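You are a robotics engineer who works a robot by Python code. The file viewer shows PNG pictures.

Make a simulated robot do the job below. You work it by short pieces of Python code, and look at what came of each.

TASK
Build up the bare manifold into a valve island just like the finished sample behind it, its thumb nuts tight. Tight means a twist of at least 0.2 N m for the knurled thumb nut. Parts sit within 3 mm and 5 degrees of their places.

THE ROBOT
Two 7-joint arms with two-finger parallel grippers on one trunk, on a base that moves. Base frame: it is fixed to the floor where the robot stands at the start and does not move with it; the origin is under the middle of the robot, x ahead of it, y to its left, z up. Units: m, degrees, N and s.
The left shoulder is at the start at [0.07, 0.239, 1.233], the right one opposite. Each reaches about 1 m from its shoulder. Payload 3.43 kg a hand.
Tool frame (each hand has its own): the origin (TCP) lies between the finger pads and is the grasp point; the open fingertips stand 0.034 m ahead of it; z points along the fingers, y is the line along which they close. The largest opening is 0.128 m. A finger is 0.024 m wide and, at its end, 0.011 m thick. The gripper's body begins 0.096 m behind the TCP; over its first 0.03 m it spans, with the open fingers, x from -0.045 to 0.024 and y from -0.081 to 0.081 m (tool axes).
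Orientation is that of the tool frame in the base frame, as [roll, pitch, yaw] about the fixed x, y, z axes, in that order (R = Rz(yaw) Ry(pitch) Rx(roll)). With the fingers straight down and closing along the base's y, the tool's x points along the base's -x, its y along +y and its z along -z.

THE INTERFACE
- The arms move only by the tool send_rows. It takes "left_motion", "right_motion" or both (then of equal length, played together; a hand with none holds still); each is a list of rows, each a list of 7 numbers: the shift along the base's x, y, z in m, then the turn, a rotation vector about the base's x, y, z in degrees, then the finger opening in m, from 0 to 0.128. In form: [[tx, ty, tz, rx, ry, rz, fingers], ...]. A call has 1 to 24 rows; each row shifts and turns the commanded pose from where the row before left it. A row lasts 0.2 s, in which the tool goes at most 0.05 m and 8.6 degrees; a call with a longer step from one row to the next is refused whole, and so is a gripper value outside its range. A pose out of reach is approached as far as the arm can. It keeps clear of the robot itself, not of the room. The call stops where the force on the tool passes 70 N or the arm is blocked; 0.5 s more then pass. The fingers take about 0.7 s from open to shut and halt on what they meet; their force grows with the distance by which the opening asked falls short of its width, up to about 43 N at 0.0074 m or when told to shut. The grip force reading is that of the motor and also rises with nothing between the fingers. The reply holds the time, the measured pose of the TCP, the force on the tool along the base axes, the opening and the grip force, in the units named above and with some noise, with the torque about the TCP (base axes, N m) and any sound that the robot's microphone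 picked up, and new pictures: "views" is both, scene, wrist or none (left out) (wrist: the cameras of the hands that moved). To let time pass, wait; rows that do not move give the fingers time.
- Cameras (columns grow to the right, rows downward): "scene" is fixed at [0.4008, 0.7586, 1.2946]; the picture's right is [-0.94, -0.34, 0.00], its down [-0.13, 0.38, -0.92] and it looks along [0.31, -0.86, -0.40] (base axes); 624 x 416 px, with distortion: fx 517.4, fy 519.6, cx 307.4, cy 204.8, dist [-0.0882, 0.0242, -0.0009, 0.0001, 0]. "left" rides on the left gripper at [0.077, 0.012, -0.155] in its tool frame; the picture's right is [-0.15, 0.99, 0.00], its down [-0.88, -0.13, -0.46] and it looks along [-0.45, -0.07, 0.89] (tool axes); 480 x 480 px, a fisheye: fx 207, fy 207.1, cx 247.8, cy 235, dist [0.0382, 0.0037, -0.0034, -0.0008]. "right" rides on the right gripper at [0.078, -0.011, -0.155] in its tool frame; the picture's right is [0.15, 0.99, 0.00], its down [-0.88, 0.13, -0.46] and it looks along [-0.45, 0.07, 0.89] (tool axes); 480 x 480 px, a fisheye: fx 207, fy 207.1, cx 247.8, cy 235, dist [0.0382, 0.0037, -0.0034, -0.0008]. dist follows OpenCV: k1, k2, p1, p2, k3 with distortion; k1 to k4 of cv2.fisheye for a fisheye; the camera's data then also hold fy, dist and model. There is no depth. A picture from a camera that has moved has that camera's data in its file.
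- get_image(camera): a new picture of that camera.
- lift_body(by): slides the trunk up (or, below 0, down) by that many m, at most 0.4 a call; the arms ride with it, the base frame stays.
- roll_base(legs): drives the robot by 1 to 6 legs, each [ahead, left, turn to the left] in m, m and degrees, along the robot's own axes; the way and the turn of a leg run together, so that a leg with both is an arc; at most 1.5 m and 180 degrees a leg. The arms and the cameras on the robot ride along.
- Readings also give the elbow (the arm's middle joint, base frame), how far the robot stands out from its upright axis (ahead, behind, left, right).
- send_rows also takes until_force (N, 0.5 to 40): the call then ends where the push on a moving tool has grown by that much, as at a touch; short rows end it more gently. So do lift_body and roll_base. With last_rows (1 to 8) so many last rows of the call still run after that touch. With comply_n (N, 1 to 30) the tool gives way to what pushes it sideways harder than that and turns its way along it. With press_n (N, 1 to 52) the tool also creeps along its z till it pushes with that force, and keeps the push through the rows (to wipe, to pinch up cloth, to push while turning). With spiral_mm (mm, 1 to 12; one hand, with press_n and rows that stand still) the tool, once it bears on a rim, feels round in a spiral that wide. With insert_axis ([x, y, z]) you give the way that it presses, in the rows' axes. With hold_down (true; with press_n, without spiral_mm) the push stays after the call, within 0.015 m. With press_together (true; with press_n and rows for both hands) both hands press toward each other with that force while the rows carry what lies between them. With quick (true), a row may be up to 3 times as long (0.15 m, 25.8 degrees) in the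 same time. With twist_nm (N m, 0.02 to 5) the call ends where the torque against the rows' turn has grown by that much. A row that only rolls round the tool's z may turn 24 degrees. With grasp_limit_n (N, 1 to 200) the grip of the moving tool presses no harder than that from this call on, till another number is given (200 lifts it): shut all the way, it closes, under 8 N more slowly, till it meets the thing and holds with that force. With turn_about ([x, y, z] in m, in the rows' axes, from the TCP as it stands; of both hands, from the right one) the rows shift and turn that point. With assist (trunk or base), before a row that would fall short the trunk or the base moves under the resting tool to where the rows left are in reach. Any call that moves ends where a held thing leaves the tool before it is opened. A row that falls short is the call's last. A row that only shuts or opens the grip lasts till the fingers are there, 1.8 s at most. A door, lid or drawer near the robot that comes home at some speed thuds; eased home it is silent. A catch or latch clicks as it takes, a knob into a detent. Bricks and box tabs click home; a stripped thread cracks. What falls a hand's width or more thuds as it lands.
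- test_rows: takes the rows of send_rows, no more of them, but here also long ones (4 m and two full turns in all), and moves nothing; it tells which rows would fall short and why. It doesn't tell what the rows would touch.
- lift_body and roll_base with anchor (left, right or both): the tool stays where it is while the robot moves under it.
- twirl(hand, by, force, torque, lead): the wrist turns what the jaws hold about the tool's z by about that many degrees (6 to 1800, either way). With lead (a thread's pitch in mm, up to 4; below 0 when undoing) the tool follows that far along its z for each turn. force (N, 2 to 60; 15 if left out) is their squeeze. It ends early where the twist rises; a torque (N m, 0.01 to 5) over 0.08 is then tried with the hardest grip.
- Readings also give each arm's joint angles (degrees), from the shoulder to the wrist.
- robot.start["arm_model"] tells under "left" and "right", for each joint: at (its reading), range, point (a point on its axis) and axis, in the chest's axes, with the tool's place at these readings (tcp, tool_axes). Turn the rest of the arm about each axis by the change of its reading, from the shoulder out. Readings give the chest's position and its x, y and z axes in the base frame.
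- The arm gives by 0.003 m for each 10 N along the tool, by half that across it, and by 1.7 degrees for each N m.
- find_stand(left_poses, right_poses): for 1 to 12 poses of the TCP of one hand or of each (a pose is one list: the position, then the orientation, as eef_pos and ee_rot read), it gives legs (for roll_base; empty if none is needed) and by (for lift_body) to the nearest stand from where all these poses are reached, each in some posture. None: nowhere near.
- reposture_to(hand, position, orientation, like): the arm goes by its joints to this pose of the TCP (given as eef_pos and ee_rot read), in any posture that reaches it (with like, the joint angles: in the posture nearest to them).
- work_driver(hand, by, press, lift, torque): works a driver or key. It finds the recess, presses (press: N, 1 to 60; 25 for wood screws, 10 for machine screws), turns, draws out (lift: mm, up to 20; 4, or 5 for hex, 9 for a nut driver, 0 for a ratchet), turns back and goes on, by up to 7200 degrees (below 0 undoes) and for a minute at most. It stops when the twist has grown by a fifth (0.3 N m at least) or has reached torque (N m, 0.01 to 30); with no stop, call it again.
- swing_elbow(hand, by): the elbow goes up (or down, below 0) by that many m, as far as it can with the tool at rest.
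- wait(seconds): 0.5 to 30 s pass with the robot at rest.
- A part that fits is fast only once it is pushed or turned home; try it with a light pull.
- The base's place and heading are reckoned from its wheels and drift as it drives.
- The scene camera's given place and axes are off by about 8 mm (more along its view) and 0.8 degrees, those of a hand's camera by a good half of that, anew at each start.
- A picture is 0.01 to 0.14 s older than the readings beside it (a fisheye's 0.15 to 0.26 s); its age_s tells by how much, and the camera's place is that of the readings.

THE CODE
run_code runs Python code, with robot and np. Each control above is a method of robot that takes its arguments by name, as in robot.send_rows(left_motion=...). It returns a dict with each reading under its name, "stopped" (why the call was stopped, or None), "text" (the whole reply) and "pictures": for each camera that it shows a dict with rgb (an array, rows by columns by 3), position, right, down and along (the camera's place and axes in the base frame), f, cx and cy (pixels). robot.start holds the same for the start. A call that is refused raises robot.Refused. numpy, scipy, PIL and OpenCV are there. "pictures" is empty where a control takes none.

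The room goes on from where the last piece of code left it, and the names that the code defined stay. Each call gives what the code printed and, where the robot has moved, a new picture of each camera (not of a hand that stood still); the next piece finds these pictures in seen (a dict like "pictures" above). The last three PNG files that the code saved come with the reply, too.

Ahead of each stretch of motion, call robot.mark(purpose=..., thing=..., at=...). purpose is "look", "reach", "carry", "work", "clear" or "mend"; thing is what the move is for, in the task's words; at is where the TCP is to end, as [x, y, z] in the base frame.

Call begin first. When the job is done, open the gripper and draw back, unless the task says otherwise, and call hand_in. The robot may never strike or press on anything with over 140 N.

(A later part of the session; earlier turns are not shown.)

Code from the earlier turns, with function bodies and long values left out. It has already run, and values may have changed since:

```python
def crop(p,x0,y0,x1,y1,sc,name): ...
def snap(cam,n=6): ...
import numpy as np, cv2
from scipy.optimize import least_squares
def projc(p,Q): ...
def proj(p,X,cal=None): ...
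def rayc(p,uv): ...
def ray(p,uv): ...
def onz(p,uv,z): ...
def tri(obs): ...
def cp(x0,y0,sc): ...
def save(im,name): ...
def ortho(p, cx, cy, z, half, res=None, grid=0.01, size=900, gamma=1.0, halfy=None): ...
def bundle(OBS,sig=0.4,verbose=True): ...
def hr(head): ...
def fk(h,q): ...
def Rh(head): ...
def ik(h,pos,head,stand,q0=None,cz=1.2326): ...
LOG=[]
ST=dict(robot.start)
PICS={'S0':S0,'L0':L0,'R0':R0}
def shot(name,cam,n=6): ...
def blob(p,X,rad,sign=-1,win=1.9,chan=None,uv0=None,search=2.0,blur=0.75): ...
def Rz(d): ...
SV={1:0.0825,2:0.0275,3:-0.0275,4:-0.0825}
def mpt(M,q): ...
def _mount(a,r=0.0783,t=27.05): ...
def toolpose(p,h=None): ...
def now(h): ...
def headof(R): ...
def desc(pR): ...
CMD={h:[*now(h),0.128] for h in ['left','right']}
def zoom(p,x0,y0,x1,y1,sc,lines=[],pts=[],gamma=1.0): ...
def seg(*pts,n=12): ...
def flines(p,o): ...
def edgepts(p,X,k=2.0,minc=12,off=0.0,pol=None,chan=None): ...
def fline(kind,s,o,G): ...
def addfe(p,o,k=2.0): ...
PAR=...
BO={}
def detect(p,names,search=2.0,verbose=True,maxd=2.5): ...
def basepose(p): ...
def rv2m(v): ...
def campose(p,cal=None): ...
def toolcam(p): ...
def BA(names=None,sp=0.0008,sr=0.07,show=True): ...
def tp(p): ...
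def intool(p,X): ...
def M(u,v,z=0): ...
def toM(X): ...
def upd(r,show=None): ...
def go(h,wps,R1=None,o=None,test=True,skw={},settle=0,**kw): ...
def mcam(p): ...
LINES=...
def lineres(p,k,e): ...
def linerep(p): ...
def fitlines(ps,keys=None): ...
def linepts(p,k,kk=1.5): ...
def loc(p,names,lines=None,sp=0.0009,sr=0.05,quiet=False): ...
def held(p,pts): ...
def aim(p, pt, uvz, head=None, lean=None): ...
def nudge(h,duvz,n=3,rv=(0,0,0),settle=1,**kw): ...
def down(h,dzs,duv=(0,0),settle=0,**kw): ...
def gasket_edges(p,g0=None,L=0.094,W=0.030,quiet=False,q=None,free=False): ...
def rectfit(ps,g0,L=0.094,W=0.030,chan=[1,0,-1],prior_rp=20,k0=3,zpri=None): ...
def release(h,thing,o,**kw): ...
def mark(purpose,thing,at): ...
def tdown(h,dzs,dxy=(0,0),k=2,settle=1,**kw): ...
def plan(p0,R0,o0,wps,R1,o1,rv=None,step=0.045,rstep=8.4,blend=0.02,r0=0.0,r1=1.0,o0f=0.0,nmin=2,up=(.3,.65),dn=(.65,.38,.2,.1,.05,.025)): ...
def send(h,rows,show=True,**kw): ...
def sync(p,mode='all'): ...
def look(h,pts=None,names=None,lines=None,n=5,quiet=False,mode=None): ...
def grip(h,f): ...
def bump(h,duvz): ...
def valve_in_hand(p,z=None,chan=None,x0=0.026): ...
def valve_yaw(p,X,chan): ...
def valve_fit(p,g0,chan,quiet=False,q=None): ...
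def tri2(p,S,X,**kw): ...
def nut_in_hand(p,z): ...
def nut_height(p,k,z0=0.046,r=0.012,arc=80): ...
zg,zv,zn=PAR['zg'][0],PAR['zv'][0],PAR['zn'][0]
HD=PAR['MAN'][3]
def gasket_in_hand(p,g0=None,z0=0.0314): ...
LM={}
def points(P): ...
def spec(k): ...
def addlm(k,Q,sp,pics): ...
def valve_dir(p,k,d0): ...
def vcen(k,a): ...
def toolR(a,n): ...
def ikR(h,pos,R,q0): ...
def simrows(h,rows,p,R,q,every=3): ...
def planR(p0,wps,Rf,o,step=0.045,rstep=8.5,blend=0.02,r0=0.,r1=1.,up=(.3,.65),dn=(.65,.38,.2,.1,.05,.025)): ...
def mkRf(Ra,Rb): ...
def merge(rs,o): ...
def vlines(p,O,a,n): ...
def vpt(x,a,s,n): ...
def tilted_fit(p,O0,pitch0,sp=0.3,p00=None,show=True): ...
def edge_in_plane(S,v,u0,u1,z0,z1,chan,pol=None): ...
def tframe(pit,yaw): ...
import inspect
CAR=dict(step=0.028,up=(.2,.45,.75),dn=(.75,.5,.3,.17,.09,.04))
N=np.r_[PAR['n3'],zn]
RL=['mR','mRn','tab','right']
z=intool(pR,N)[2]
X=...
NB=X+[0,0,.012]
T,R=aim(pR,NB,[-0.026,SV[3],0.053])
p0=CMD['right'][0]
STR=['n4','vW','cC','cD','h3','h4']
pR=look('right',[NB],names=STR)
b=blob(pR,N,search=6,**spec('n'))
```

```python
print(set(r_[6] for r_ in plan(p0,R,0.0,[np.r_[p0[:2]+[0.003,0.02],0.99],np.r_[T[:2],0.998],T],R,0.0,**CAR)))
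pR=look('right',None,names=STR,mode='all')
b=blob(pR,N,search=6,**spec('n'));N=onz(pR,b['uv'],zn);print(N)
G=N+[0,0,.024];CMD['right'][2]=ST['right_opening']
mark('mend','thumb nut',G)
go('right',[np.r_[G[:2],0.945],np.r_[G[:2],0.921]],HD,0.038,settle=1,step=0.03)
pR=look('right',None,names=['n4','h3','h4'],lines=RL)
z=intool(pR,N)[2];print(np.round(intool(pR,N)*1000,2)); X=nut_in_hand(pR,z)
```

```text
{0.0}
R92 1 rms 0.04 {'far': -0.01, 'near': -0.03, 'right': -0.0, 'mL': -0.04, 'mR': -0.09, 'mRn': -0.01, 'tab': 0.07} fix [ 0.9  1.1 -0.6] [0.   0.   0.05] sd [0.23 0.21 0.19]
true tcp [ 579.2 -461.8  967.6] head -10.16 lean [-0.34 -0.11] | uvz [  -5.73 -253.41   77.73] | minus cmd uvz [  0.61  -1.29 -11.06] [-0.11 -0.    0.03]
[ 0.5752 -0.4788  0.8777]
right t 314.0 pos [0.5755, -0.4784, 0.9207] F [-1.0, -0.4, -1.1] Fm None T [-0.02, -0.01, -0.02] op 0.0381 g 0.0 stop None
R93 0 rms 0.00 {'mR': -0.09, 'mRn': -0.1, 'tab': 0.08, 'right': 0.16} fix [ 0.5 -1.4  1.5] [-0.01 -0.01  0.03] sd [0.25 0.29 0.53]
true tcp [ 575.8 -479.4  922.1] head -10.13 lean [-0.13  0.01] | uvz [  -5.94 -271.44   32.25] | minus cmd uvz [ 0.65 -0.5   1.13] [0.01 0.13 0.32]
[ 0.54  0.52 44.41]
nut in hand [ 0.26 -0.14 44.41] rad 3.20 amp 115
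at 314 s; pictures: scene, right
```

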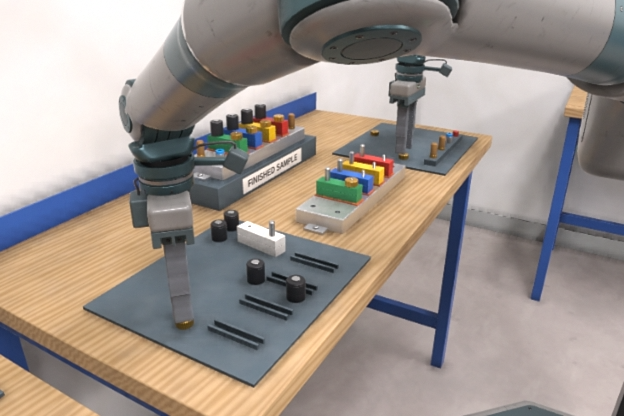

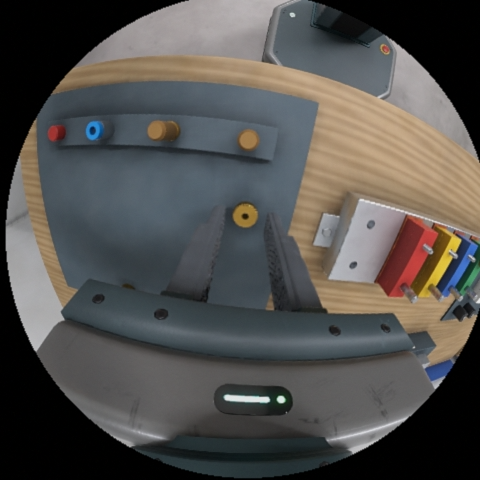

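```python
r=tdown('right',[5,5,5,3,1.3,0.7],(0.0003,-0.0001),settle=1,until_force=4)
r=grip('right',18)
pR=look('right',None,names=['n4','h3','h4'],lines=RL);z=intool(pR,N)[2];X=nut_in_hand(pR,z)
def nut_size(p,X):
    q=toolcam(p);a=np.radians(np.r_[np.linspace(-50,50,25),np.linspace(130,230,25)]);Q=X+np.c_[.012*np.cos(a),.012*np.sin(a),0*a]
    e,_=edgepts(q,Q,2,minc=8,chan=[1,0,-1]);W=onz(q,e,X[2])-X
    f=W[:,0]>0;print('rim +x %.2f -x %.2f'%(np.median(np.linalg.norm(W[f],axis=1))*1000,np.median(np.linalg.norm(W[~f],axis=1))*1000))
nut_size(pR,X);nut_size(PICS['R89'],np.array([-.00074,-.00007,.02445]))
```

```text
right t 315.7 pos [0.5755, -0.4785, 0.8997] F [0.2, -0.5, 0.2] Fm None T [0.0, 0.01, 0.05] op 0.0381 g 0.1 stop None
right t 317.2 pos [0.5752, -0.4787, 0.8994] F [-0.2, -0.8, -0.8] Fm [0.16, 0.13, 0.03] T [-0.01, -0.01, -0.04] op 0.0225 g 15.5 stop None
R94 0 rms 0.00 {'mR': 0.01, 'mRn': -0.04, 'tab': -0.02, 'right': 0.06} fix [ 1.8 -0.5 -0.2] [-0.01 -0.02 -0.03] sd [0.23 0.27 0.47]
true tcp [ 575.8 -479.7  902.9] head -10.42 lean [0.11 0.01] | uvz [  -5.83 -271.68   13.06] | minus cmd uvz [ 1.06 -0.64  1.94] [ 0.01 -0.11  0.03]
nut in hand [-0.7  -0.03 25.22] rad 3.25 amp 88
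rim +x 13.49 -x 11.85
rim +x 13.32 -x 11.64
at 317 s; pictures: scene, right
```

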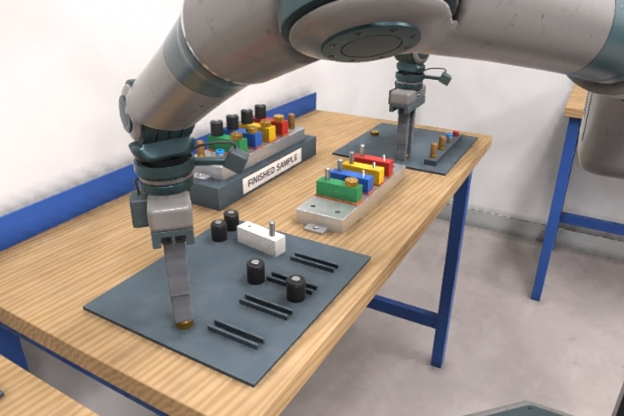

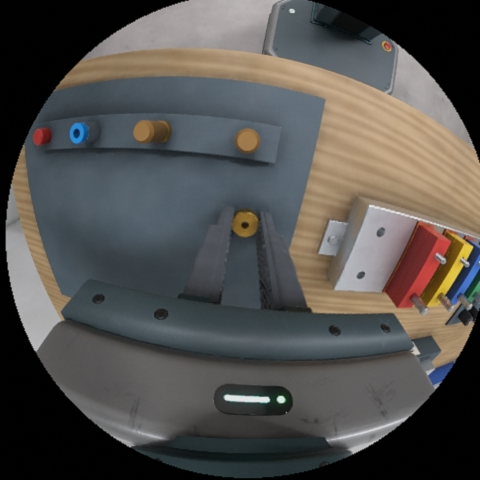

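```python
for n in ['R72','R79','R80','R88','R91']:
    print(n,desc(tp(PICS[n])))
def mosaic(items,name,cols=3):
    ims=[]
    for p,X,half,sc in items:
        uv=proj(p,X);x0=int(max(0,min(p['rgb'].shape[1]-2*half,uv[0]-half)));y0=int(max(0,min(p['rgb'].shape[0]-2*half,uv[1]-half)))
        im=zoom(p,x0,y0,x0+2*half,y0+2*half,sc,pts=[uv]).copy();cv2.putText(im,'%s %d,%d'%(p.get('name',''),x0,y0),(3,14),0,.45,(255,255,0),1);ims.append(im)
    while len(ims)%cols: ims.append(np.zeros_like(ims[0]))
    save(np.vstack([np.hstack(ims[i:i+cols]) for i in range(0,len(ims),cols)]),name)
obs={'sA':[('R79',(202,128)),('R88',(248,140)),('R91',(231,135))],
     'sB':[('R79',(176,202)),('R88',(146,130)),('R91',(160,130))],
     'bl':[('R79',(162,257)),('R88',(81,131)),('R91',(108,129))],
     'rd':[('R79',(154,290)),('R88',(41,134)),('R91',(71,130))]}
FT={}
for k,o in obs.items():
    Y,e=tri([(PICS[n],np.array(uv,float)) for n,uv in o]);FT[k]=Y;print(k,np.round(Y*1000,1),np.round(toM(Y)*1000,1),e)
mosaic([(PICS[n],FT[k],30,5) for n in ['R72','R80','R88','R86'] for k in FT],'a.png',4)
```

```text
R72 tcp [ 550.3 -661.5  938. ] head -83.57 lean [-0.15  0.18]
R79 tcp [ 554.8 -547.3  937.8] head -84.43 lean [ 0.28 -0.03]
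R80 tcp [ 553.6 -547.1  905.3] head -84.38 lean [ 0.16 -0.05]
R88 tcp [ 575.7 -479.3  902.3] head -10.14 lean [-0.41 -0.02]
R91 tcp [ 579.3 -461.7  967.6] head -10.15 lean [-0.34 -0.11]
sA [ 501.1 -474.3  910.6] [ -80.3 -279.9   20.7] [ 0.3359  0.4908  1.0979 -0.7678 -1.1389  0.6474]
sB [ 489.2 -542.7  912. ] [ -79.6 -349.3   22.1] [-0.7198  1.1247  0.9411  0.329   0.0836 -0.1168]
bl [ 475.6 -615.5  897. ] [ -79.8 -423.4    7.1] [ 0.286  -0.5315 -0.2555 -0.0817 -0.293   0.0318]
rd [ 462.7 -680.5  890.8] [ -80.7 -489.6    0.9] [-0.0798  0.6861  0.0498 -0.2517  0.5818  0.1467]
at 317 s; pictures: a.png
```

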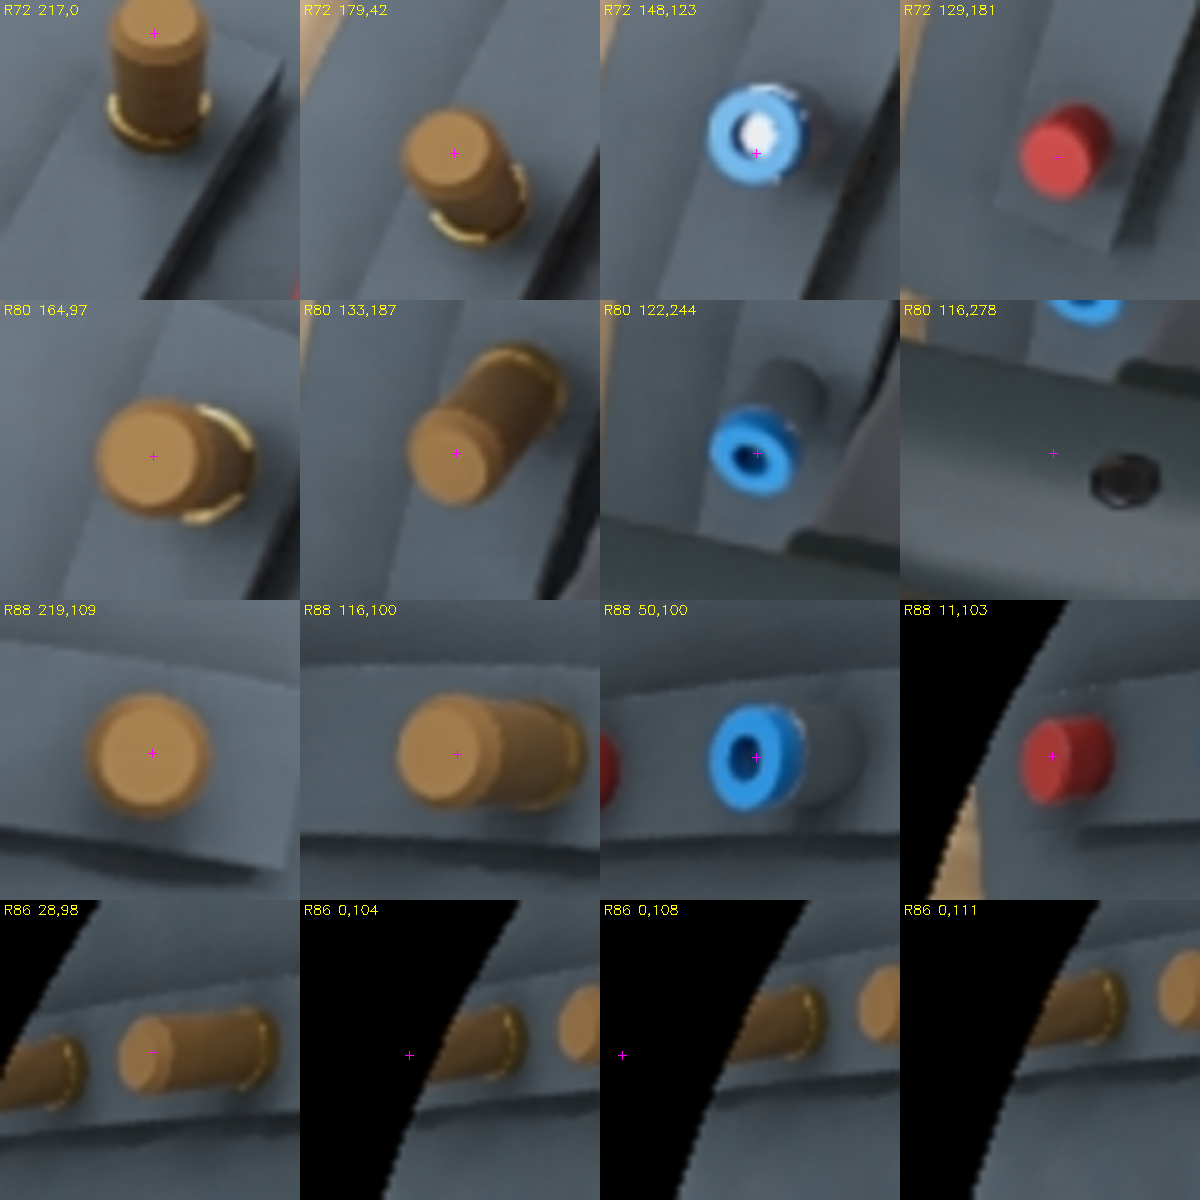

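```python
def circ(X,r,n=60,a0=0,a1=360):
    a=np.radians(np.linspace(a0,a1,n));return np.asarray(X)+np.c_[r*np.cos(a),r*np.sin(a),0*a]
FS={'sA':dict(rad=.0065,sign=1,chan=[.6,.4,0],win=1.3),'sB':dict(rad=.0065,sign=1,chan=[.6,.4,0],win=1.3),
    'bl':dict(rad=.004,sign=-1,chan=[-1,0,1],win=1.8),'rd':dict(rad=.008,sign=1,chan=[1,0,0],win=1.35)}
FT['bl']=M(-.080,-.420,.0100);FT['sA']=M(-.080,-.280,.022);FT['sB']=M(-.08,-.35,.022)
use=['R72','R73','R74','R79','R80','R82','R87','R88','R91','R84','R85','R43','R44','R52']
for k in FT:
    for it in range(2):
        o=[]
        for n in use:
            p=PICS[n];uv=proj(p,FT[k])
            if np.hypot(uv[0]-247.8,uv[1]-235)>222 or uv[1]>275: continue
            try: b=blob(p,FT[k],search=3,**FS[k])
            except Exception as ex: continue
            if b and b['amp']>15 and np.linalg.norm(b['uv']-uv)<(4,1.2)[it]: o.append((p,b['uv'],b['rad']))
        Y,e=tri([(a,b) for a,b,_ in o]);FT[k]=Y
    print(k,np.round(Y*1000,2),np.round(toM(Y)*1000,2),[a['name'] for a,_,_ in o],np.round(e,1),np.round([c*1000 for _,_,c in o],1))
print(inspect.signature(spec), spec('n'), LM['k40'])
```

```text
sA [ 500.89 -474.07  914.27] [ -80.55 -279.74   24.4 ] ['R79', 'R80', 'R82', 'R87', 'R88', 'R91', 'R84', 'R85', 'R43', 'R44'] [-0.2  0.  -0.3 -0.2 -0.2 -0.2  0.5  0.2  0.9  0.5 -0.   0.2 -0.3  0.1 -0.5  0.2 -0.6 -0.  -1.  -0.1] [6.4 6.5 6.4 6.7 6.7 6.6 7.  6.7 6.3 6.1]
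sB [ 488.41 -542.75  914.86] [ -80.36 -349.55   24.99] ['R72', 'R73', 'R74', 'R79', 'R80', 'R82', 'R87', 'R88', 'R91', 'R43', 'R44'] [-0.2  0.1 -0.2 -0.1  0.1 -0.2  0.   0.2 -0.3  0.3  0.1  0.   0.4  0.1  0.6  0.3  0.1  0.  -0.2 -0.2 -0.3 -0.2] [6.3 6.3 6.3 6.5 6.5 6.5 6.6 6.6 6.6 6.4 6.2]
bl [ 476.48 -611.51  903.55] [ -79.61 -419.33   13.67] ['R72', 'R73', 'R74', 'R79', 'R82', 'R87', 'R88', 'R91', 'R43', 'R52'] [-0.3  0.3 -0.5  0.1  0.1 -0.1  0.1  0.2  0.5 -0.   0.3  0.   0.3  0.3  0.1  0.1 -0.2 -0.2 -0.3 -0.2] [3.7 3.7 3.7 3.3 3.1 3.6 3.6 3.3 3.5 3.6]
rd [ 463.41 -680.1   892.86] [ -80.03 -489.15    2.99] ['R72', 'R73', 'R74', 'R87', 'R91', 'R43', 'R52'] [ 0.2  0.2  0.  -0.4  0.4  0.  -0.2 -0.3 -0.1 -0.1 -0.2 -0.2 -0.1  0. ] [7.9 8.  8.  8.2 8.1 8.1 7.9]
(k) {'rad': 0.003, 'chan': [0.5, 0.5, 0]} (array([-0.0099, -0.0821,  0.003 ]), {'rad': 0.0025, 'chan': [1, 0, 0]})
at 317 s; pictures: none, as the robot has not moved
```

```python
FT['sA'][2]=0.9146
for k in FT: LM[k]=(toM(FT[k]),FS[k])
RN=['n4','sA','sB','bl','rd']
pR=look('right',None,names=RN,lines=RL);z=intool(pR,N)[2];X=nut_in_hand(pR,z)
NB=X+[0,0,.012]
sync(pR,'all')
T,R=aim(pR,NB,[-0.026,SV[3],0.053])
p0=CMD['right'][0]
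mark('carry','thumb nut',M(-0.026,SV[3],0.073))
W1=M(-0.008,-0.268,0.036);W2=M(-0.022,-0.15,0.097)
rows=go('right',[np.r_[p0[:2],0.922],W2,np.r_[T[:2],0.989],T],R,settle=2,blend=0.02,step=0.026,up=(.08,.18,.3,.45,.6,.8),dn=(.75,.5,.3,.17,.09,.04),test='only')
print(np.round(toM(p0+np.cumsum(np.array(rows)[:,:3],0))*1000-[0,0,36],1))
```

```text
R95 0 rms 0.00 {'mR': 0.02, 'mRn': -0.04, 'tab': 0.0, 'right': 0.05} fix [ 1.8 -0.5 -0.2] [-0.01 -0.02 -0.03] sd [0.23 0.27 0.47]
true tcp [ 575.8 -479.7  903. ] head -10.42 lean [0.11 0.01] | uvz [  -5.82 -271.69   13.08] | minus cmd uvz [ 1.06 -0.66  1.95] [ 0.01 -0.11  0.03]
nut in hand [-0.71 -0.03 25.23] rad 3.25 amp 87
true tcp [ 575.8 -479.7  903. ] head -10.42 lean [0.11 0.01] | uvz [  -5.82 -271.69   13.08] | minus cmd uvz [ 1.06 -0.66  1.95] [ 0.01 -0.11  0.03]
test: 21 every row is in reach
[[  -5.8 -271.6  -20.9]
 [  -5.9 -271.2  -16.5]
 [  -6.1 -269.7   -9.2]
 [  -7.  -263.1   -0.4]
 [  -8.6 -250.5    7.4]
 [ -11.  -233.1   16.7]
 [ -13.8 -211.3   28.3]
 [ -16.7 -189.5   39.9]
 [ -19.6 -167.7   51.5]
 [ -22.  -144.7   60.2]
 [ -23.2 -119.9   61.5]
 [ -24.1  -95.1   62. ]
 [ -25.1  -70.2   62.4]
 [ -25.8  -51.6   62.7]
 [ -26.3  -39.2   62.3]
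 [ -26.5  -32.2   59.9]
 [ -26.6  -29.2   56.9]
 [ -26.7  -28.    55.1]
 [ -26.7  -27.5   54.2]
 [ -26.7  -27.5   54.2]
 [ -26.7  -27.5   54.2]]
at 317 s; pictures: scene
```

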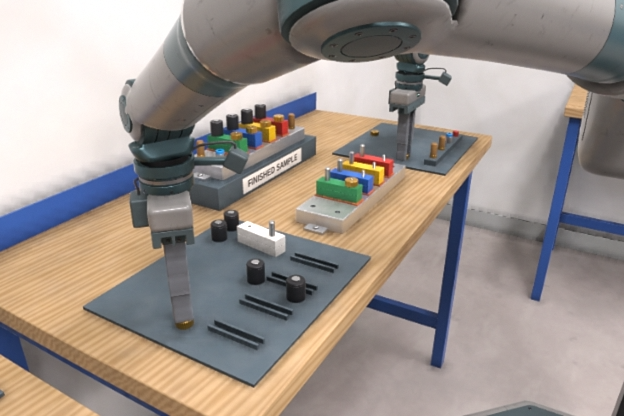

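```python
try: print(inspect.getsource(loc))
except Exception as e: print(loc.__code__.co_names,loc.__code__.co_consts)
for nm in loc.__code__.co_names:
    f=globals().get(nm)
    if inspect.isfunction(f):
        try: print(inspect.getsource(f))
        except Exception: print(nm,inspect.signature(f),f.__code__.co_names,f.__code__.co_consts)
for k in FT:
    b=blob(pR,FT[k],search=3,**FS[k]);print(k,b,proj(pR,FT[k]))
```

```text
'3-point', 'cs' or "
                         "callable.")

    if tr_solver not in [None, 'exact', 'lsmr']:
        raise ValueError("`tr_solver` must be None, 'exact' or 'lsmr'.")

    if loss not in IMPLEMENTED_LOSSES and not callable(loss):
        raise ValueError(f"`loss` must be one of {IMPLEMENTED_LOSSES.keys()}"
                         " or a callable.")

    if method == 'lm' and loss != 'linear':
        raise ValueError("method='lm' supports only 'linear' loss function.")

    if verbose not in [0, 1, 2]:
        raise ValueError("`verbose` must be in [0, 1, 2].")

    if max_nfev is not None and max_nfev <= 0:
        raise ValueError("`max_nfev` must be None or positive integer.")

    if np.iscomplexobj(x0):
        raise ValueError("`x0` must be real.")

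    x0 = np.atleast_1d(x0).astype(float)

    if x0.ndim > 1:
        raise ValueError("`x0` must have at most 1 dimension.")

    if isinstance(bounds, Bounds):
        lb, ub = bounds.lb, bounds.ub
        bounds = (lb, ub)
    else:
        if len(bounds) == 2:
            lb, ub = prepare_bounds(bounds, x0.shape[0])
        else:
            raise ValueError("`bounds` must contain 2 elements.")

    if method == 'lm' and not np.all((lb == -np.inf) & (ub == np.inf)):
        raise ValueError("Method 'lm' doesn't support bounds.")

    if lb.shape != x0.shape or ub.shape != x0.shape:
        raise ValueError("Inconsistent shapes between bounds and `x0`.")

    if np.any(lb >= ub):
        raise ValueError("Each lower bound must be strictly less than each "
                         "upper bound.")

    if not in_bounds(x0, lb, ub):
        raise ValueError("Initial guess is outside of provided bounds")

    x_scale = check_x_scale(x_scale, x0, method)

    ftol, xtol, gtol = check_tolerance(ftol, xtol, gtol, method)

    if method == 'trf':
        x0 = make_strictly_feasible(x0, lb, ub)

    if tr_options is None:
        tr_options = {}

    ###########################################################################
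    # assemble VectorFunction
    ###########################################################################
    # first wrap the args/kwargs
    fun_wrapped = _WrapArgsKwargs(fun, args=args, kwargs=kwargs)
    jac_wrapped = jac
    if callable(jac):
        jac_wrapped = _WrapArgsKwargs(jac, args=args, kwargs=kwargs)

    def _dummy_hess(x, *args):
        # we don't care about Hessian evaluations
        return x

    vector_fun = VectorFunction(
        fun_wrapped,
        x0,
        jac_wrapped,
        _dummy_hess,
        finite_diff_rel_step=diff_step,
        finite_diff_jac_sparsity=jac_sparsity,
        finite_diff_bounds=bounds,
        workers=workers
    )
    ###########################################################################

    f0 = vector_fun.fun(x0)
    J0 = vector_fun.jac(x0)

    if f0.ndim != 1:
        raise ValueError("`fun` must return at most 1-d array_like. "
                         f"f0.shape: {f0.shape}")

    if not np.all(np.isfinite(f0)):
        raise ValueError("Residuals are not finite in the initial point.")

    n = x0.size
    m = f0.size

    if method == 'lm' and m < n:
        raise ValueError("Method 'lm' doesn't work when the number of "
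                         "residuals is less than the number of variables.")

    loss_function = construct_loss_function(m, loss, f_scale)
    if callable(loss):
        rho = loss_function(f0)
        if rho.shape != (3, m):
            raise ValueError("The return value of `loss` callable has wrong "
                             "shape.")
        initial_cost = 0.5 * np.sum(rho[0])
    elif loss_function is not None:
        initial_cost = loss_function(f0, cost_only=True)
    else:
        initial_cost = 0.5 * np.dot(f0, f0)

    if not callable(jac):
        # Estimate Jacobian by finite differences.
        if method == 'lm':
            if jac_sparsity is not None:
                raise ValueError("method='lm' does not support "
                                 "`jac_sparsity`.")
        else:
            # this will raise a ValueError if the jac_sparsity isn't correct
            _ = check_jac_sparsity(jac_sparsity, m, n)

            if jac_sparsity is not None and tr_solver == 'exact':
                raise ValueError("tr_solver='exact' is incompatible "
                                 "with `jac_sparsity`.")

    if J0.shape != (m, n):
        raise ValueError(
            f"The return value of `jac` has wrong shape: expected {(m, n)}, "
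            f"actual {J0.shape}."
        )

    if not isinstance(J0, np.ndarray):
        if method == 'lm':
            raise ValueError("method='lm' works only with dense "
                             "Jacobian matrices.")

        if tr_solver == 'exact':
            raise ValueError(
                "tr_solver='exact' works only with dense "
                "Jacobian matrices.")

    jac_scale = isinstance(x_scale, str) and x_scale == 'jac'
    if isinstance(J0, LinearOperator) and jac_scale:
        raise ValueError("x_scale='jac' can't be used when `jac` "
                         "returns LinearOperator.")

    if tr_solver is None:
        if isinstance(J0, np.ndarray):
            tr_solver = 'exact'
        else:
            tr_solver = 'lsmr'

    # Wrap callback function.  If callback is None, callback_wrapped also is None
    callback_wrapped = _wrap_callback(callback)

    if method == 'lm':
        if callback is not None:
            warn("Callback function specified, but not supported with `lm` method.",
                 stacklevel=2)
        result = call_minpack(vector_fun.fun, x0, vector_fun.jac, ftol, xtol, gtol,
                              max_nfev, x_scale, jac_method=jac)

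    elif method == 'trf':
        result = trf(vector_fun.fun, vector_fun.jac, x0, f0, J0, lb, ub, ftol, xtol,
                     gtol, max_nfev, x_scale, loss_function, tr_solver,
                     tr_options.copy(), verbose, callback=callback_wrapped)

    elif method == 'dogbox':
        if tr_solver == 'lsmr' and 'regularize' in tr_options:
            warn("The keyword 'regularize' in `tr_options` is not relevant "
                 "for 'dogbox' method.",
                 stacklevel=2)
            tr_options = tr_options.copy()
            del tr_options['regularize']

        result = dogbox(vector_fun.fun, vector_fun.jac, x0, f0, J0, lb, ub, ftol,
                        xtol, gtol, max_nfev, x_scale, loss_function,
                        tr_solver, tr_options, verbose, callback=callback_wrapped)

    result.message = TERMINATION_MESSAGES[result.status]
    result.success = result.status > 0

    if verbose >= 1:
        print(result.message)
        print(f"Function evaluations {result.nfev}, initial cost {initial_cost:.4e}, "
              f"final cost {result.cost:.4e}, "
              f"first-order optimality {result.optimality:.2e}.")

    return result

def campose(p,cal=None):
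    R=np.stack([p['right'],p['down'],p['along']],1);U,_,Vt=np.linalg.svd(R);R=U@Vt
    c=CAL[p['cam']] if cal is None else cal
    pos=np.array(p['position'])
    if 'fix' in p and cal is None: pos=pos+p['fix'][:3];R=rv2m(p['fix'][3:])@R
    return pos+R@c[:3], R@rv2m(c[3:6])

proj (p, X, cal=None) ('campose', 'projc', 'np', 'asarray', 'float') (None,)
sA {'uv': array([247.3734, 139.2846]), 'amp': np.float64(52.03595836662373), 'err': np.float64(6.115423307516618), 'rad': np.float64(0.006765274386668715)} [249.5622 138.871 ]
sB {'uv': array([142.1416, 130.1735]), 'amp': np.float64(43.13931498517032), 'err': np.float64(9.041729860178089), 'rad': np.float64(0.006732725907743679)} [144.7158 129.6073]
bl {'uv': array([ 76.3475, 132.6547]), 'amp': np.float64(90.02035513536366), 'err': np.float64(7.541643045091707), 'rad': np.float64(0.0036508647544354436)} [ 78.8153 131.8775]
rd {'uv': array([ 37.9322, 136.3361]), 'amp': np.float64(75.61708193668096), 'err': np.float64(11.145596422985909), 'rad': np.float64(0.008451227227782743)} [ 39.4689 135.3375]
at 317 s; pictures: none, as the robot has not moved
```

```python
XL={k:(FT[k].copy(),FS[k]) for k in FT}
for k in FT: LM.pop(k,None)
def loc(p,names,lines=None,sp=0.0012,sr=0.05,quiet=False):
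    p.pop('fix',None);n=p['name'];lines=list(LINES) if lines is None else lines;x0=np.zeros(6)
    xs=[k for k in names if k in XL];names=[k for k in names if k not in XL]
    for it in range(3 if xs else 2):
        detect(p,names or ['zzz'],search=3.0 if it==0 else 1.0,verbose=False);D=points(PAR)
        X=[D[k] for k in BO[n]];U=list(BO[n].values());Wt=[.1]*len(X);used=list(BO[n])
        for k in xs:
            uv=proj(p,XL[k][0])
            if np.hypot(uv[0]-247.8,uv[1]-235)>228 or uv[1]>285: continue
            try: b=blob(p,XL[k][0],search=3.0 if it==0 else 1.5,**XL[k][1])
            except Exception: continue
            if b and b['amp']>20 and b['err']<.25*b['amp'] and abs(b['rad']/XL[k][1]['rad']-1)<.22 and np.linalg.norm(b['uv']-uv)<(5,3,1.2)[it]:
                X.append(XL[k][0]);U.append(b['uv']);Wt.append(.12+b['err']/b['amp']*.7);used.append(k)
        X=np.array(X).reshape(-1,3);U=np.array(U).reshape(-1,2);Wt=np.array(Wt).reshape(-1,1)
        E={k:linepts(p,k,2.5 if it==0 else 1.2) for k in lines};E={k:rayc(p,e) for k,e in E.items() if len(e)>=6}
        def lr(k,c,R):
            ax,off,_,z,_=LINES[k];a=np.zeros(3);a[ax]=off;a[2]=z;b=a.copy();b[1-ax]=.1
            nn=np.cross(M(*a)-c,M(*b)-c);return E[k]@R.T@nn/np.linalg.norm(nn)*207
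        def f(x):
            p['fix']=x;e=((proj(p,X)-U)/Wt).ravel();c,R=campose(p);out=[x/np.array([sp]*3+[np.radians(sr)]*3),e/(1+(e/2)**2)**.25]
            for k in E:
                e=lr(k,c,R)/0.25;out.append(e/(1+(e/2)**2)**.35*np.sqrt(min(.3,6/len(e))))
            return np.concatenate(out)
        s=least_squares(f,x0,x_scale=.001,method='lm');p['fix']=x0=s.x.copy()
    sd=np.sqrt(np.diag(np.linalg.inv(s.jac.T@s.jac)));c,R=campose(p)
    if not quiet: print(n,used,'rms %.2f'%(np.std(proj(p,X)-U) if len(X) else 0),{k:round(float(np.median(lr(k,c,R))),2) for k in E},'fix',np.round(s.x[:3]*1000,1),np.round(np.degrees(s.x[3:]),2),'sd',np.round(sd[:3]*1000,2))
for n in ['R89','R92','R93','R94']:
    loc(PICS[n],RN,RL);print(desc(tp(PICS[n])))
    b=blob(PICS[n],N,search=3,**spec('n'));print('  nut',np.round(onz(PICS[n],b['uv'],zn)*1000,2))
```

```text
R89 ['sA', 'sB', 'bl'] rms 0.25 {'mR': -0.32, 'mRn': -0.03, 'tab': 0.25, 'right': 0.1} fix [ 0.1 -0.   0. ] [-0.02  0.04  0.01] sd [0.16 0.19 0.15]
tcp [ 575.4 -479.2  902.1] head -10.08 lean [-0.41 -0.  ]
  nut [ 575.87 -479.4   877.72]
R92 ['n4', 'sA', 'sB', 'bl', 'rd'] rms 0.09 {'mR': -0.13, 'mRn': 0.02, 'tab': 0.09, 'right': -0.03} fix [ 1.   1.2 -0.7] [0.   0.01 0.05] sd [0.21 0.22 0.18]
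tcp [ 579.3 -461.7  967.6] head -10.16 lean [-0.35 -0.11]
  nut [ 575.25 -478.8   877.72]
R93 ['sA', 'sB', 'bl', 'rd'] rms 0.19 {'mR': -0.29, 'mRn': -0.08, 'tab': 0.12, 'right': 0.17} fix [ 0.5 -0.9  0.8] [-0.03  0.01  0.06] sd [0.18 0.19 0.16]
tcp [ 575.7 -478.9  921.4] head -10.10 lean [-0.15 -0.02]
  nut [ 575.05 -479.01  877.72]
R94 ['sA', 'sB', 'bl'] rms 0.21 {'mR': -0.31, 'mRn': -0.05, 'tab': 0.14, 'right': 0.36} fix [ 1.5  0.5 -2.1] [-0.    0.01  0.  ] sd [0.16 0.19 0.16]
tcp [ 575.5 -478.7  901. ] head -10.40 lean [0.08 0.02]
  nut [ 575.36 -478.75  877.72]
at 317 s; pictures: none, as the robot has not moved
```

```python
pR=PICS['R94'];z=intool(pR,N)[2];X=nut_in_hand(pR,z)
NB=X+[0,0,.012]
sync(pR,'all')
T,R=aim(pR,NB,[-0.026,SV[3],0.053])
p0=CMD['right'][0]
mark('carry','thumb nut',M(-0.026,SV[3],0.072))
CAR2=dict(step=0.026,up=(.08,.18,.3,.45,.6,.8),dn=(.75,.5,.3,.17,.09,.04))
r=go('right',[np.r_[p0[:2],0.922],W2,np.r_[T[:2],0.988],T],R,settle=2,blend=0.02,test=False,**CAR2)
STR=['n4','vW','cC','cD','h3','h4','sA','sB']
pR=look('right',[NB],names=STR);X2=nut_in_hand(pR,z)
```

```text
nut in hand [ 0.17 -0.14 23.26] rad 3.22 amp 88
true tcp [ 575.5 -478.7  901. ] head -10.40 lean [0.08 0.02] | uvz [  -6.33 -270.71   11.11] | minus cmd uvz [-0.51  0.98 -1.97] [0.01 0.03 0.03]
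right t 321.5 pos [0.5987, -0.2352, 0.9783] F [0.0, -0.5, 0.2] Fm [0.29, -0.23, -0.55] T [-0.02, 0.01, 0.0] op 0.0225 g 15.7 stop None
R96 ['sA'] rms 0.30 {'far': 0.01, 'near': -0.03, 'left': -0.08, 'right': -0.09, 'mL': 0.01, 'mR': 0.14, 'mLn': -0.05, 'mRn': 0.11, 'tab': -0.02} fix [ 0.2 -0.2 -0.1] [-0.01  0.02 -0.1 ] sd [0.23 0.32 0.16]
held [[-28.12, -27.61, 53.53]]
true tcp [ 598.4 -235.5  978.7] head -10.44 lean [0.04 0.01] | uvz [-27.97 -27.48  88.8 ] | minus cmd uvz [-2.14 -0.12  0.53] [ 0.01 -0.04  0.01]
nut in hand [ 0.36  0.24 23.26] rad 3.24 amp 59
at 322 s; pictures: scene, right
```

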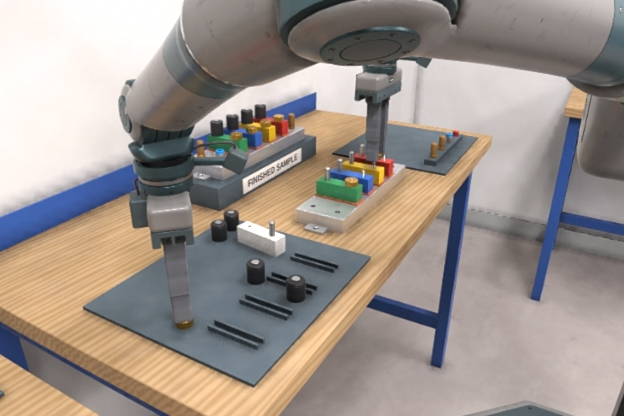

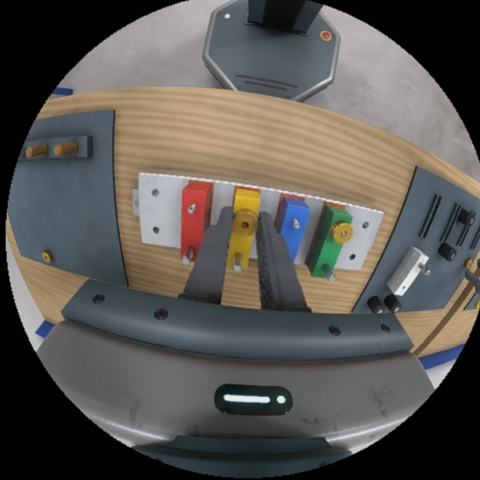

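```python
down('right',[2,2,1.5,0.7],duv=(0.0013,0.0),until_force=4,settle=1)
pR=look('right',[NB],names=STR)
q=mcam(pR)
for k in (2,4):
    print(k,np.round(proj(q,[-.026,SV[k],.044]),2))
save(zoom(q,170,170,330,290,6,pts=[proj(q,[-.026,SV[k],.044]) for k in(2,3,4)]+[proj(q,[.026,SV[k],.0585]) for k in(2,3,4)],lines=[proj(toolcam(pR),circ(X,.012))]),'a.png')
```

```text
right t 322.8 pos [0.602, -0.2355, 0.9704] F [-0.5, -0.3, -0.3] Fm None T [-0.03, -0.03, 0.02] op 0.0225 g 16.0 stop None
R97 ['h42', 'n4', 'sA'] rms 2.79 {'far': -0.08, 'near': 0.06, 'left': 0.02, 'right': 0.02, 'mL': 0.03, 'mR': 0.24, 'mLn': -0.1, 'mRn': 0.07, 'tab': -0.01} fix [-0.8 -0.8 -0. ] [-0.03 -0.01 -0.08] sd [0.22 0.26 0.15]
held [[-25.36, -28.47, 47.31]]
true tcp [ 600.9 -236.9  972.4] head -10.43 lean [0.06 0.01] | uvz [-25.23 -28.34  82.57] | minus cmd uvz [-0.69 -0.98  0.51] [ 0.01 -0.06  0.03]
2 [299.99 226.09]
4 [189.83 210.07]
at 323 s; pictures: scene, right, a.png
```

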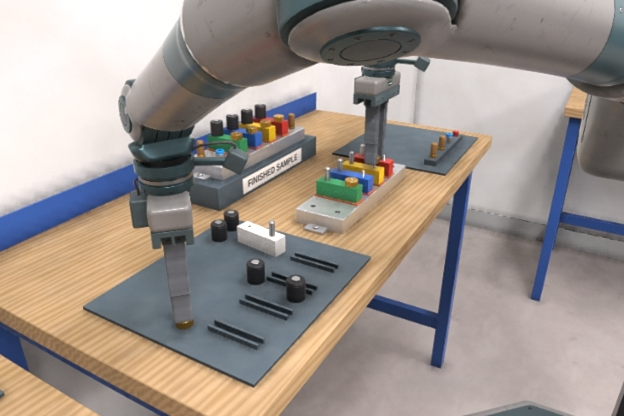

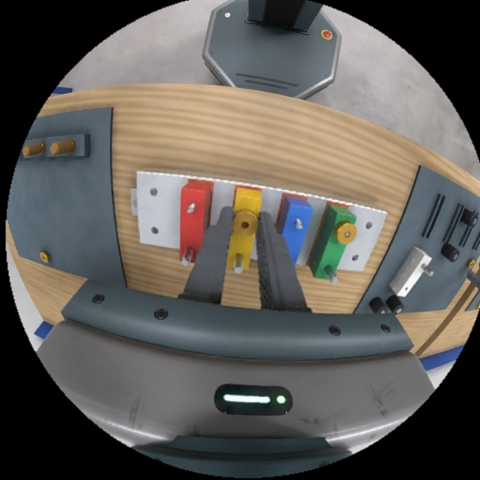

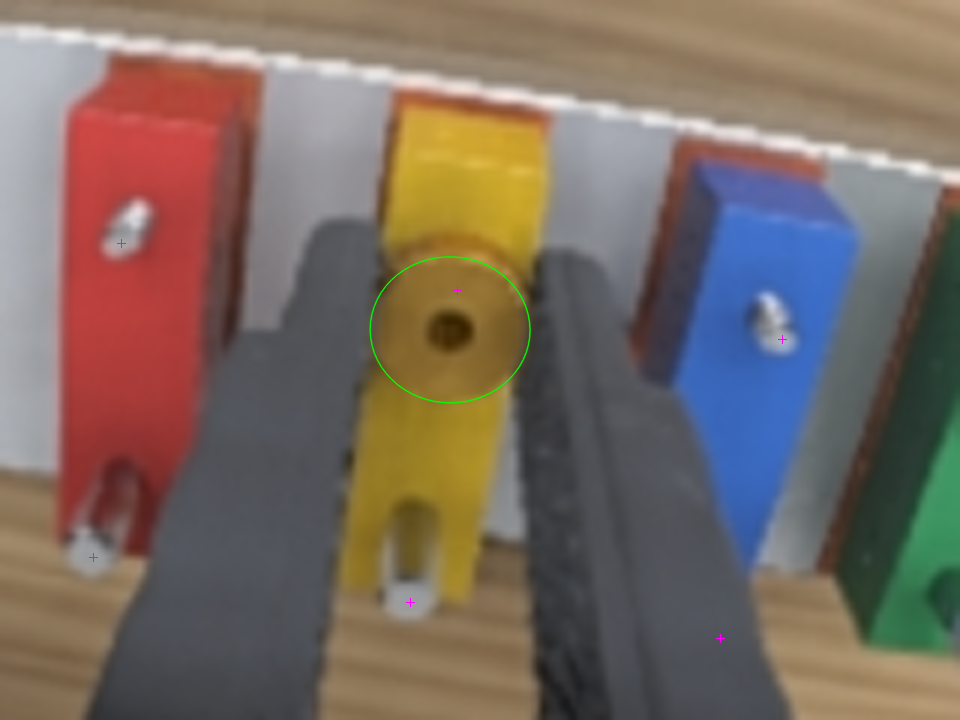

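```python
STR=['n4','vW','cC','cD','sA','sB']
pR=look('right',[NB],names=STR)
print(LINES)
q=mcam(pR)
for k,u,zz,rr in [(2,-.026,.044,.0025),(4,-.026,.044,.0025),(3,.026,.0585,.0042),(4,.026,.0585,.0042)]:
    b=blob(q,[u,SV[k],zz],rad=rr,sign=1,chan=[0.3,0,1] if k>2 else [1,0,0],win=1.35,search=2);print(k,np.round(onz(q,b['uv'],zz)*1000,2),round(b['amp']),round(b['err'],1))
```

```text
R98 ['n4', 'sA'] rms 0.23 {'far': -0.04, 'near': 0.08, 'left': -0.06, 'right': -0.1, 'mL': -0.01, 'mR': 0.16, 'mLn': -0.08, 'mRn': 0.06, 'tab': -0.02} fix [-0.6 -0.4  0. ] [-0.06  0.01 -0.08] sd [0.22 0.25 0.15]
held [[-25.31, -28.18, 47.33]]
true tcp [ 601.  -236.6  972.5] head -10.43 lean [ 0.04 -0.02] | uvz [-25.17 -28.03  82.6 ] | minus cmd uvz [-0.64 -0.67  0.53] [-0.02 -0.04  0.02]
{'far': [0, np.float64(0.050097722603753295), (-0.155, 0.155), np.float64(-0.001993969389561493), 60], 'near': [0, np.float64(-0.04972703655166696), (-0.155, 0.155), np.float64(-0.0027826146058041513), 60], 'left': [1, np.float64(0.1646752624345916), (-0.044, 0.044), np.float64(-0.0010415968354441224), 24], 'right': [1, np.float64(-0.16450451618642056), (-0.044, 0.044), np.float64(-0.0011700738827842266), 24], 'mL': [1, np.float64(0.21979200501152316), (-0.12, 0.09), np.float64(-0.02899003683728015), 40], 'mR': [1, np.float64(-0.21958429720673445), (-0.12, 0.09), np.float64(-0.029107025735572476), 40], 'mLn': [0, np.float64(-0.1301441419032039), (0.225, 0.36), np.float64(-0.026589034819906467), 24], 'mRn': [0, np.float64(-0.12958904153178372), (-0.36, -0.225), np.float64(-0.025770983323900327), 24], 'tab': [0, np.float64(-0.1594206310247326), (-0.3, 0.3), np.float64(-0.03185912627466629), 60]}
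2 [-26.56  26.51  44.  ] 96 20.2
4 [-30.7  -80.34  44.  ] 124 25.7
3 [ 25.85 -27.31  58.5 ] 80 12.8
4 [ 26.24 -83.06  58.5 ] 70 14.9
at 323 s; pictures: none, as the robot has not moved
```

```python
r=down('right',[0.7,0.8,1,1,1,1,1,1,1,1,.8,.7,.6,.5,.5,.5,.5],duv=(-0.0004,0.0005),until_force=4)
pR=look('right',[NB],names=STR);X2=nut_in_hand(pR,z)
```

```text
right t 326.1 pos [0.6019, -0.2345, 0.9623] F [0.3, -2.0, 0.2] Fm None T [-0.05, 0.02, -0.01] op 0.0225 g 15.5 stop stopped in row 14 (right hand): the force on the tool changed by as much as was asked; the commanded pose now lies on the row's line, as far along as the tool got
R99 ['vW'] rms 0.07 {'far': -0.12, 'near': 0.12, 'left': 0.04, 'right': -0.01, 'mL': 0.03, 'mR': 0.07, 'mLn': -0.07, 'mRn': 0.04, 'tab': 0.05} fix [-0.4  0.3 -0.6] [-0.01  0.03 -0.12] sd [0.21 0.28 0.15]
held [[-26.17, -27.88, 37.1]]
true tcp [ 600.3 -236.1  962.2] head -10.47 lean [-0.01 -0.09] | uvz [-26.01 -27.69  72.36] | minus cmd uvz [-1.07 -0.83  2.4 ] [-0.09  0.01 -0.01]
nut in hand [-0.22 -0.04 23.26] rad 3.24 amp 78
at 326 s; pictures: scene, right
```

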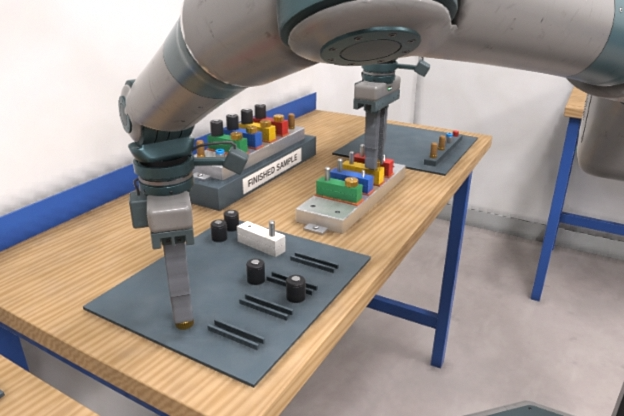

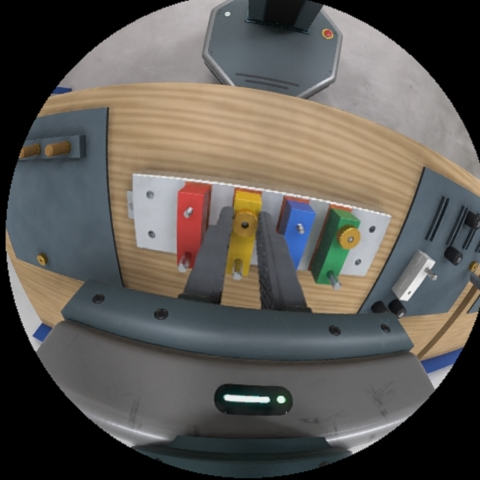

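```python
mark('work','thumb nut',M(-0.026,SV[3],0.069))
r=upd(robot.twirl(hand='right',by=1800,force=15,torque=0.33,lead=0.8),'right')
print(r['text'][-200:])
pR=look('right',[NB],names=STR,mode='all');CMD['right'][2]=ST['right_opening']
nut_height(pR,3,.045,arc=60);nut_height(pR,1,.045,arc=60)
```

```text
right t 397.3 pos [0.6007, -0.2349, 0.9596] F [0.1, -0.4, -0.5] Fm [0.0, -0.19, -0.02] T [0.01, -0.01, -0.02] op 0.0364 g 0.2 stop the twist at the wrist rose to the torque asked for
  extra {'fingers rolled': 1466.0, 'strokes': 11}
1141, 1.2275]
chest axes: [[0.9825, -0.1864, -0.0039], [0.1864, 0.9825, -0.0016], [0.0041, 0.0008, 1.0]]
fingers rolled: 1466.0
strokes: 11
stopped: the twist at the wrist rose to the torque asked for
R100 [] rms 0.00 {'far': 0.28, 'near': -0.23, 'left': 0.22, 'right': -0.23, 'mL': -0.02, 'mR': 0.01, 'mLn': -0.12, 'tab': 0.05} fix [1.2 2.2 0.6] [-0.01 -0.02 -0.05] sd [0.23 0.31 0.14]
held [[-26.03, -26.1, 35.2]]
true tcp [ 600.8 -234.5  960.3] head -160.30 lean [-0.59 -0.28] | uvz [-25.78 -26.07  70.46] | minus cmd uvz [-0.85  0.79  0.5 ] [  -0.87   -0.16 -149.84]
nut 3 rim z 43.16 39
nut 1 rim z 44.47 45
at 397 s; pictures: scene, right
```

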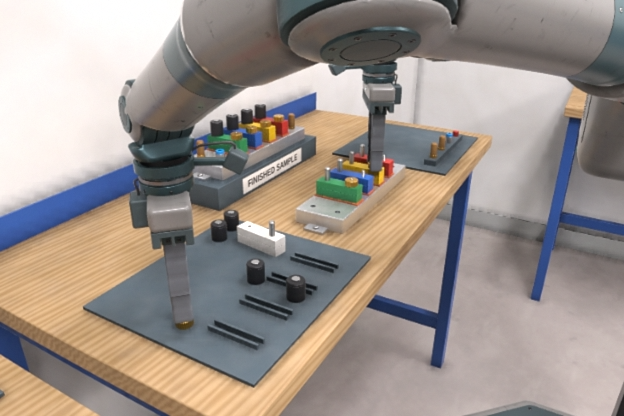

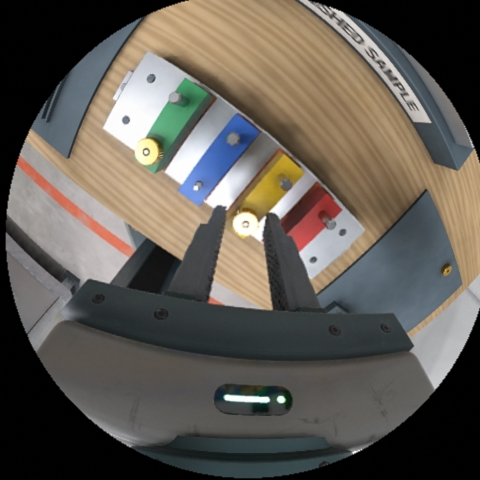

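```python
N=np.r_[PAR['n4'],zn];G=N+[0,0,.024]
p0=CMD['right'][0]
mark('reach','thumb nut',G)
go('right',[np.r_[p0[:2],1.0],M(-0.0,-0.14,0.11),np.r_[G[:2],0.955],np.r_[G[:2],0.921]],-85,0.038,settle=1,r0=0.1,r1=0.9)
RN=['n4','sA','sB','bl','rd']
pR=look('right',None,names=RN,lines=RL)
z=intool(pR,N)[2];print(np.round(intool(pR,N)*1000,2)); X=nut_in_hand(pR,z)
```

```text
right t 401.7 pos [0.6862, -0.6533, 0.9214] F [0.6, -0.1, 0.1] Fm None T [0.02, -0.03, 0.03] op 0.0364 g 0.1 stop None
R101 ['n4', 'rd'] rms 0.21 {} fix [-0.7 -0.1 -0.4] [-0.   -0.02 -0.05] sd [0.22 0.22 0.32]
true tcp [ 686.4 -652.9  922.4] head -84.97 lean [-0.19 -0.02] | uvz [ 134.36 -421.98   32.55] | minus cmd uvz [-1.42 -1.27  1.42] [-0.02  0.19  0.03]
[ 0.85  1.86 44.69]
nut in hand [ 0.91  1.86 44.69] rad 3.24 amp 88
at 402 s; pictures: scene, right
```

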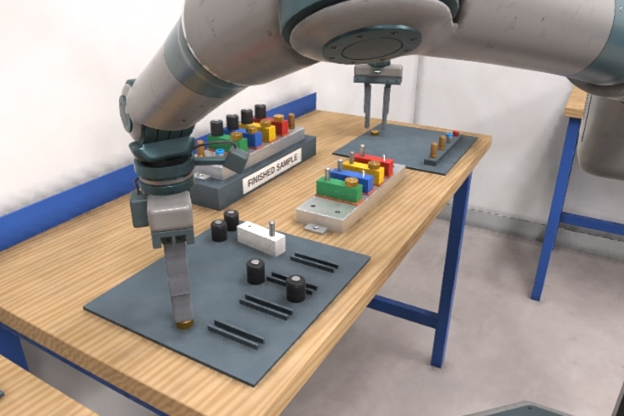

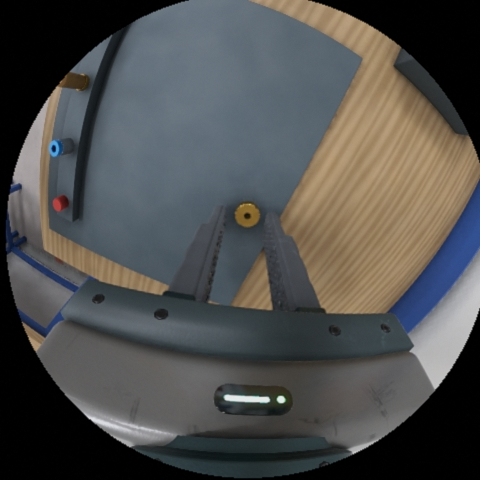

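```python
r=tdown('right',[5,5,5,3,1.3,0.7],(0.0006,0.0011),settle=1,until_force=4)
pR=look('right',None,names=RN,lines=RL);z=intool(pR,N)[2];X=nut_in_hand(pR,z);nut_size(pR,X)
```

```text
right t 403.4 pos [0.6883, -0.6524, 0.9006] F [-0.3, 0.0, 0.2] Fm None T [-0.01, 0.01, 0.0] op 0.0364 g 0.0 stop None
R102 ['n4', 'rd'] rms 0.19 {} fix [ 1.  -0.5  0.4] [-0.   -0.03 -0.04] sd [0.2  0.22 0.32]
true tcp [ 688.5 -651.1  901.9] head -84.93 lean [-0.08 -0.04] | uvz [ 136.04 -419.77   12.06] | minus cmd uvz [-0.64  0.07  0.93] [-0.04  0.08  0.07]
nut in hand [-0.77 -0.48 24.21] rad 3.21 amp 95
rim +x 13.35 -x 12.02
at 403 s; pictures: scene, right
```

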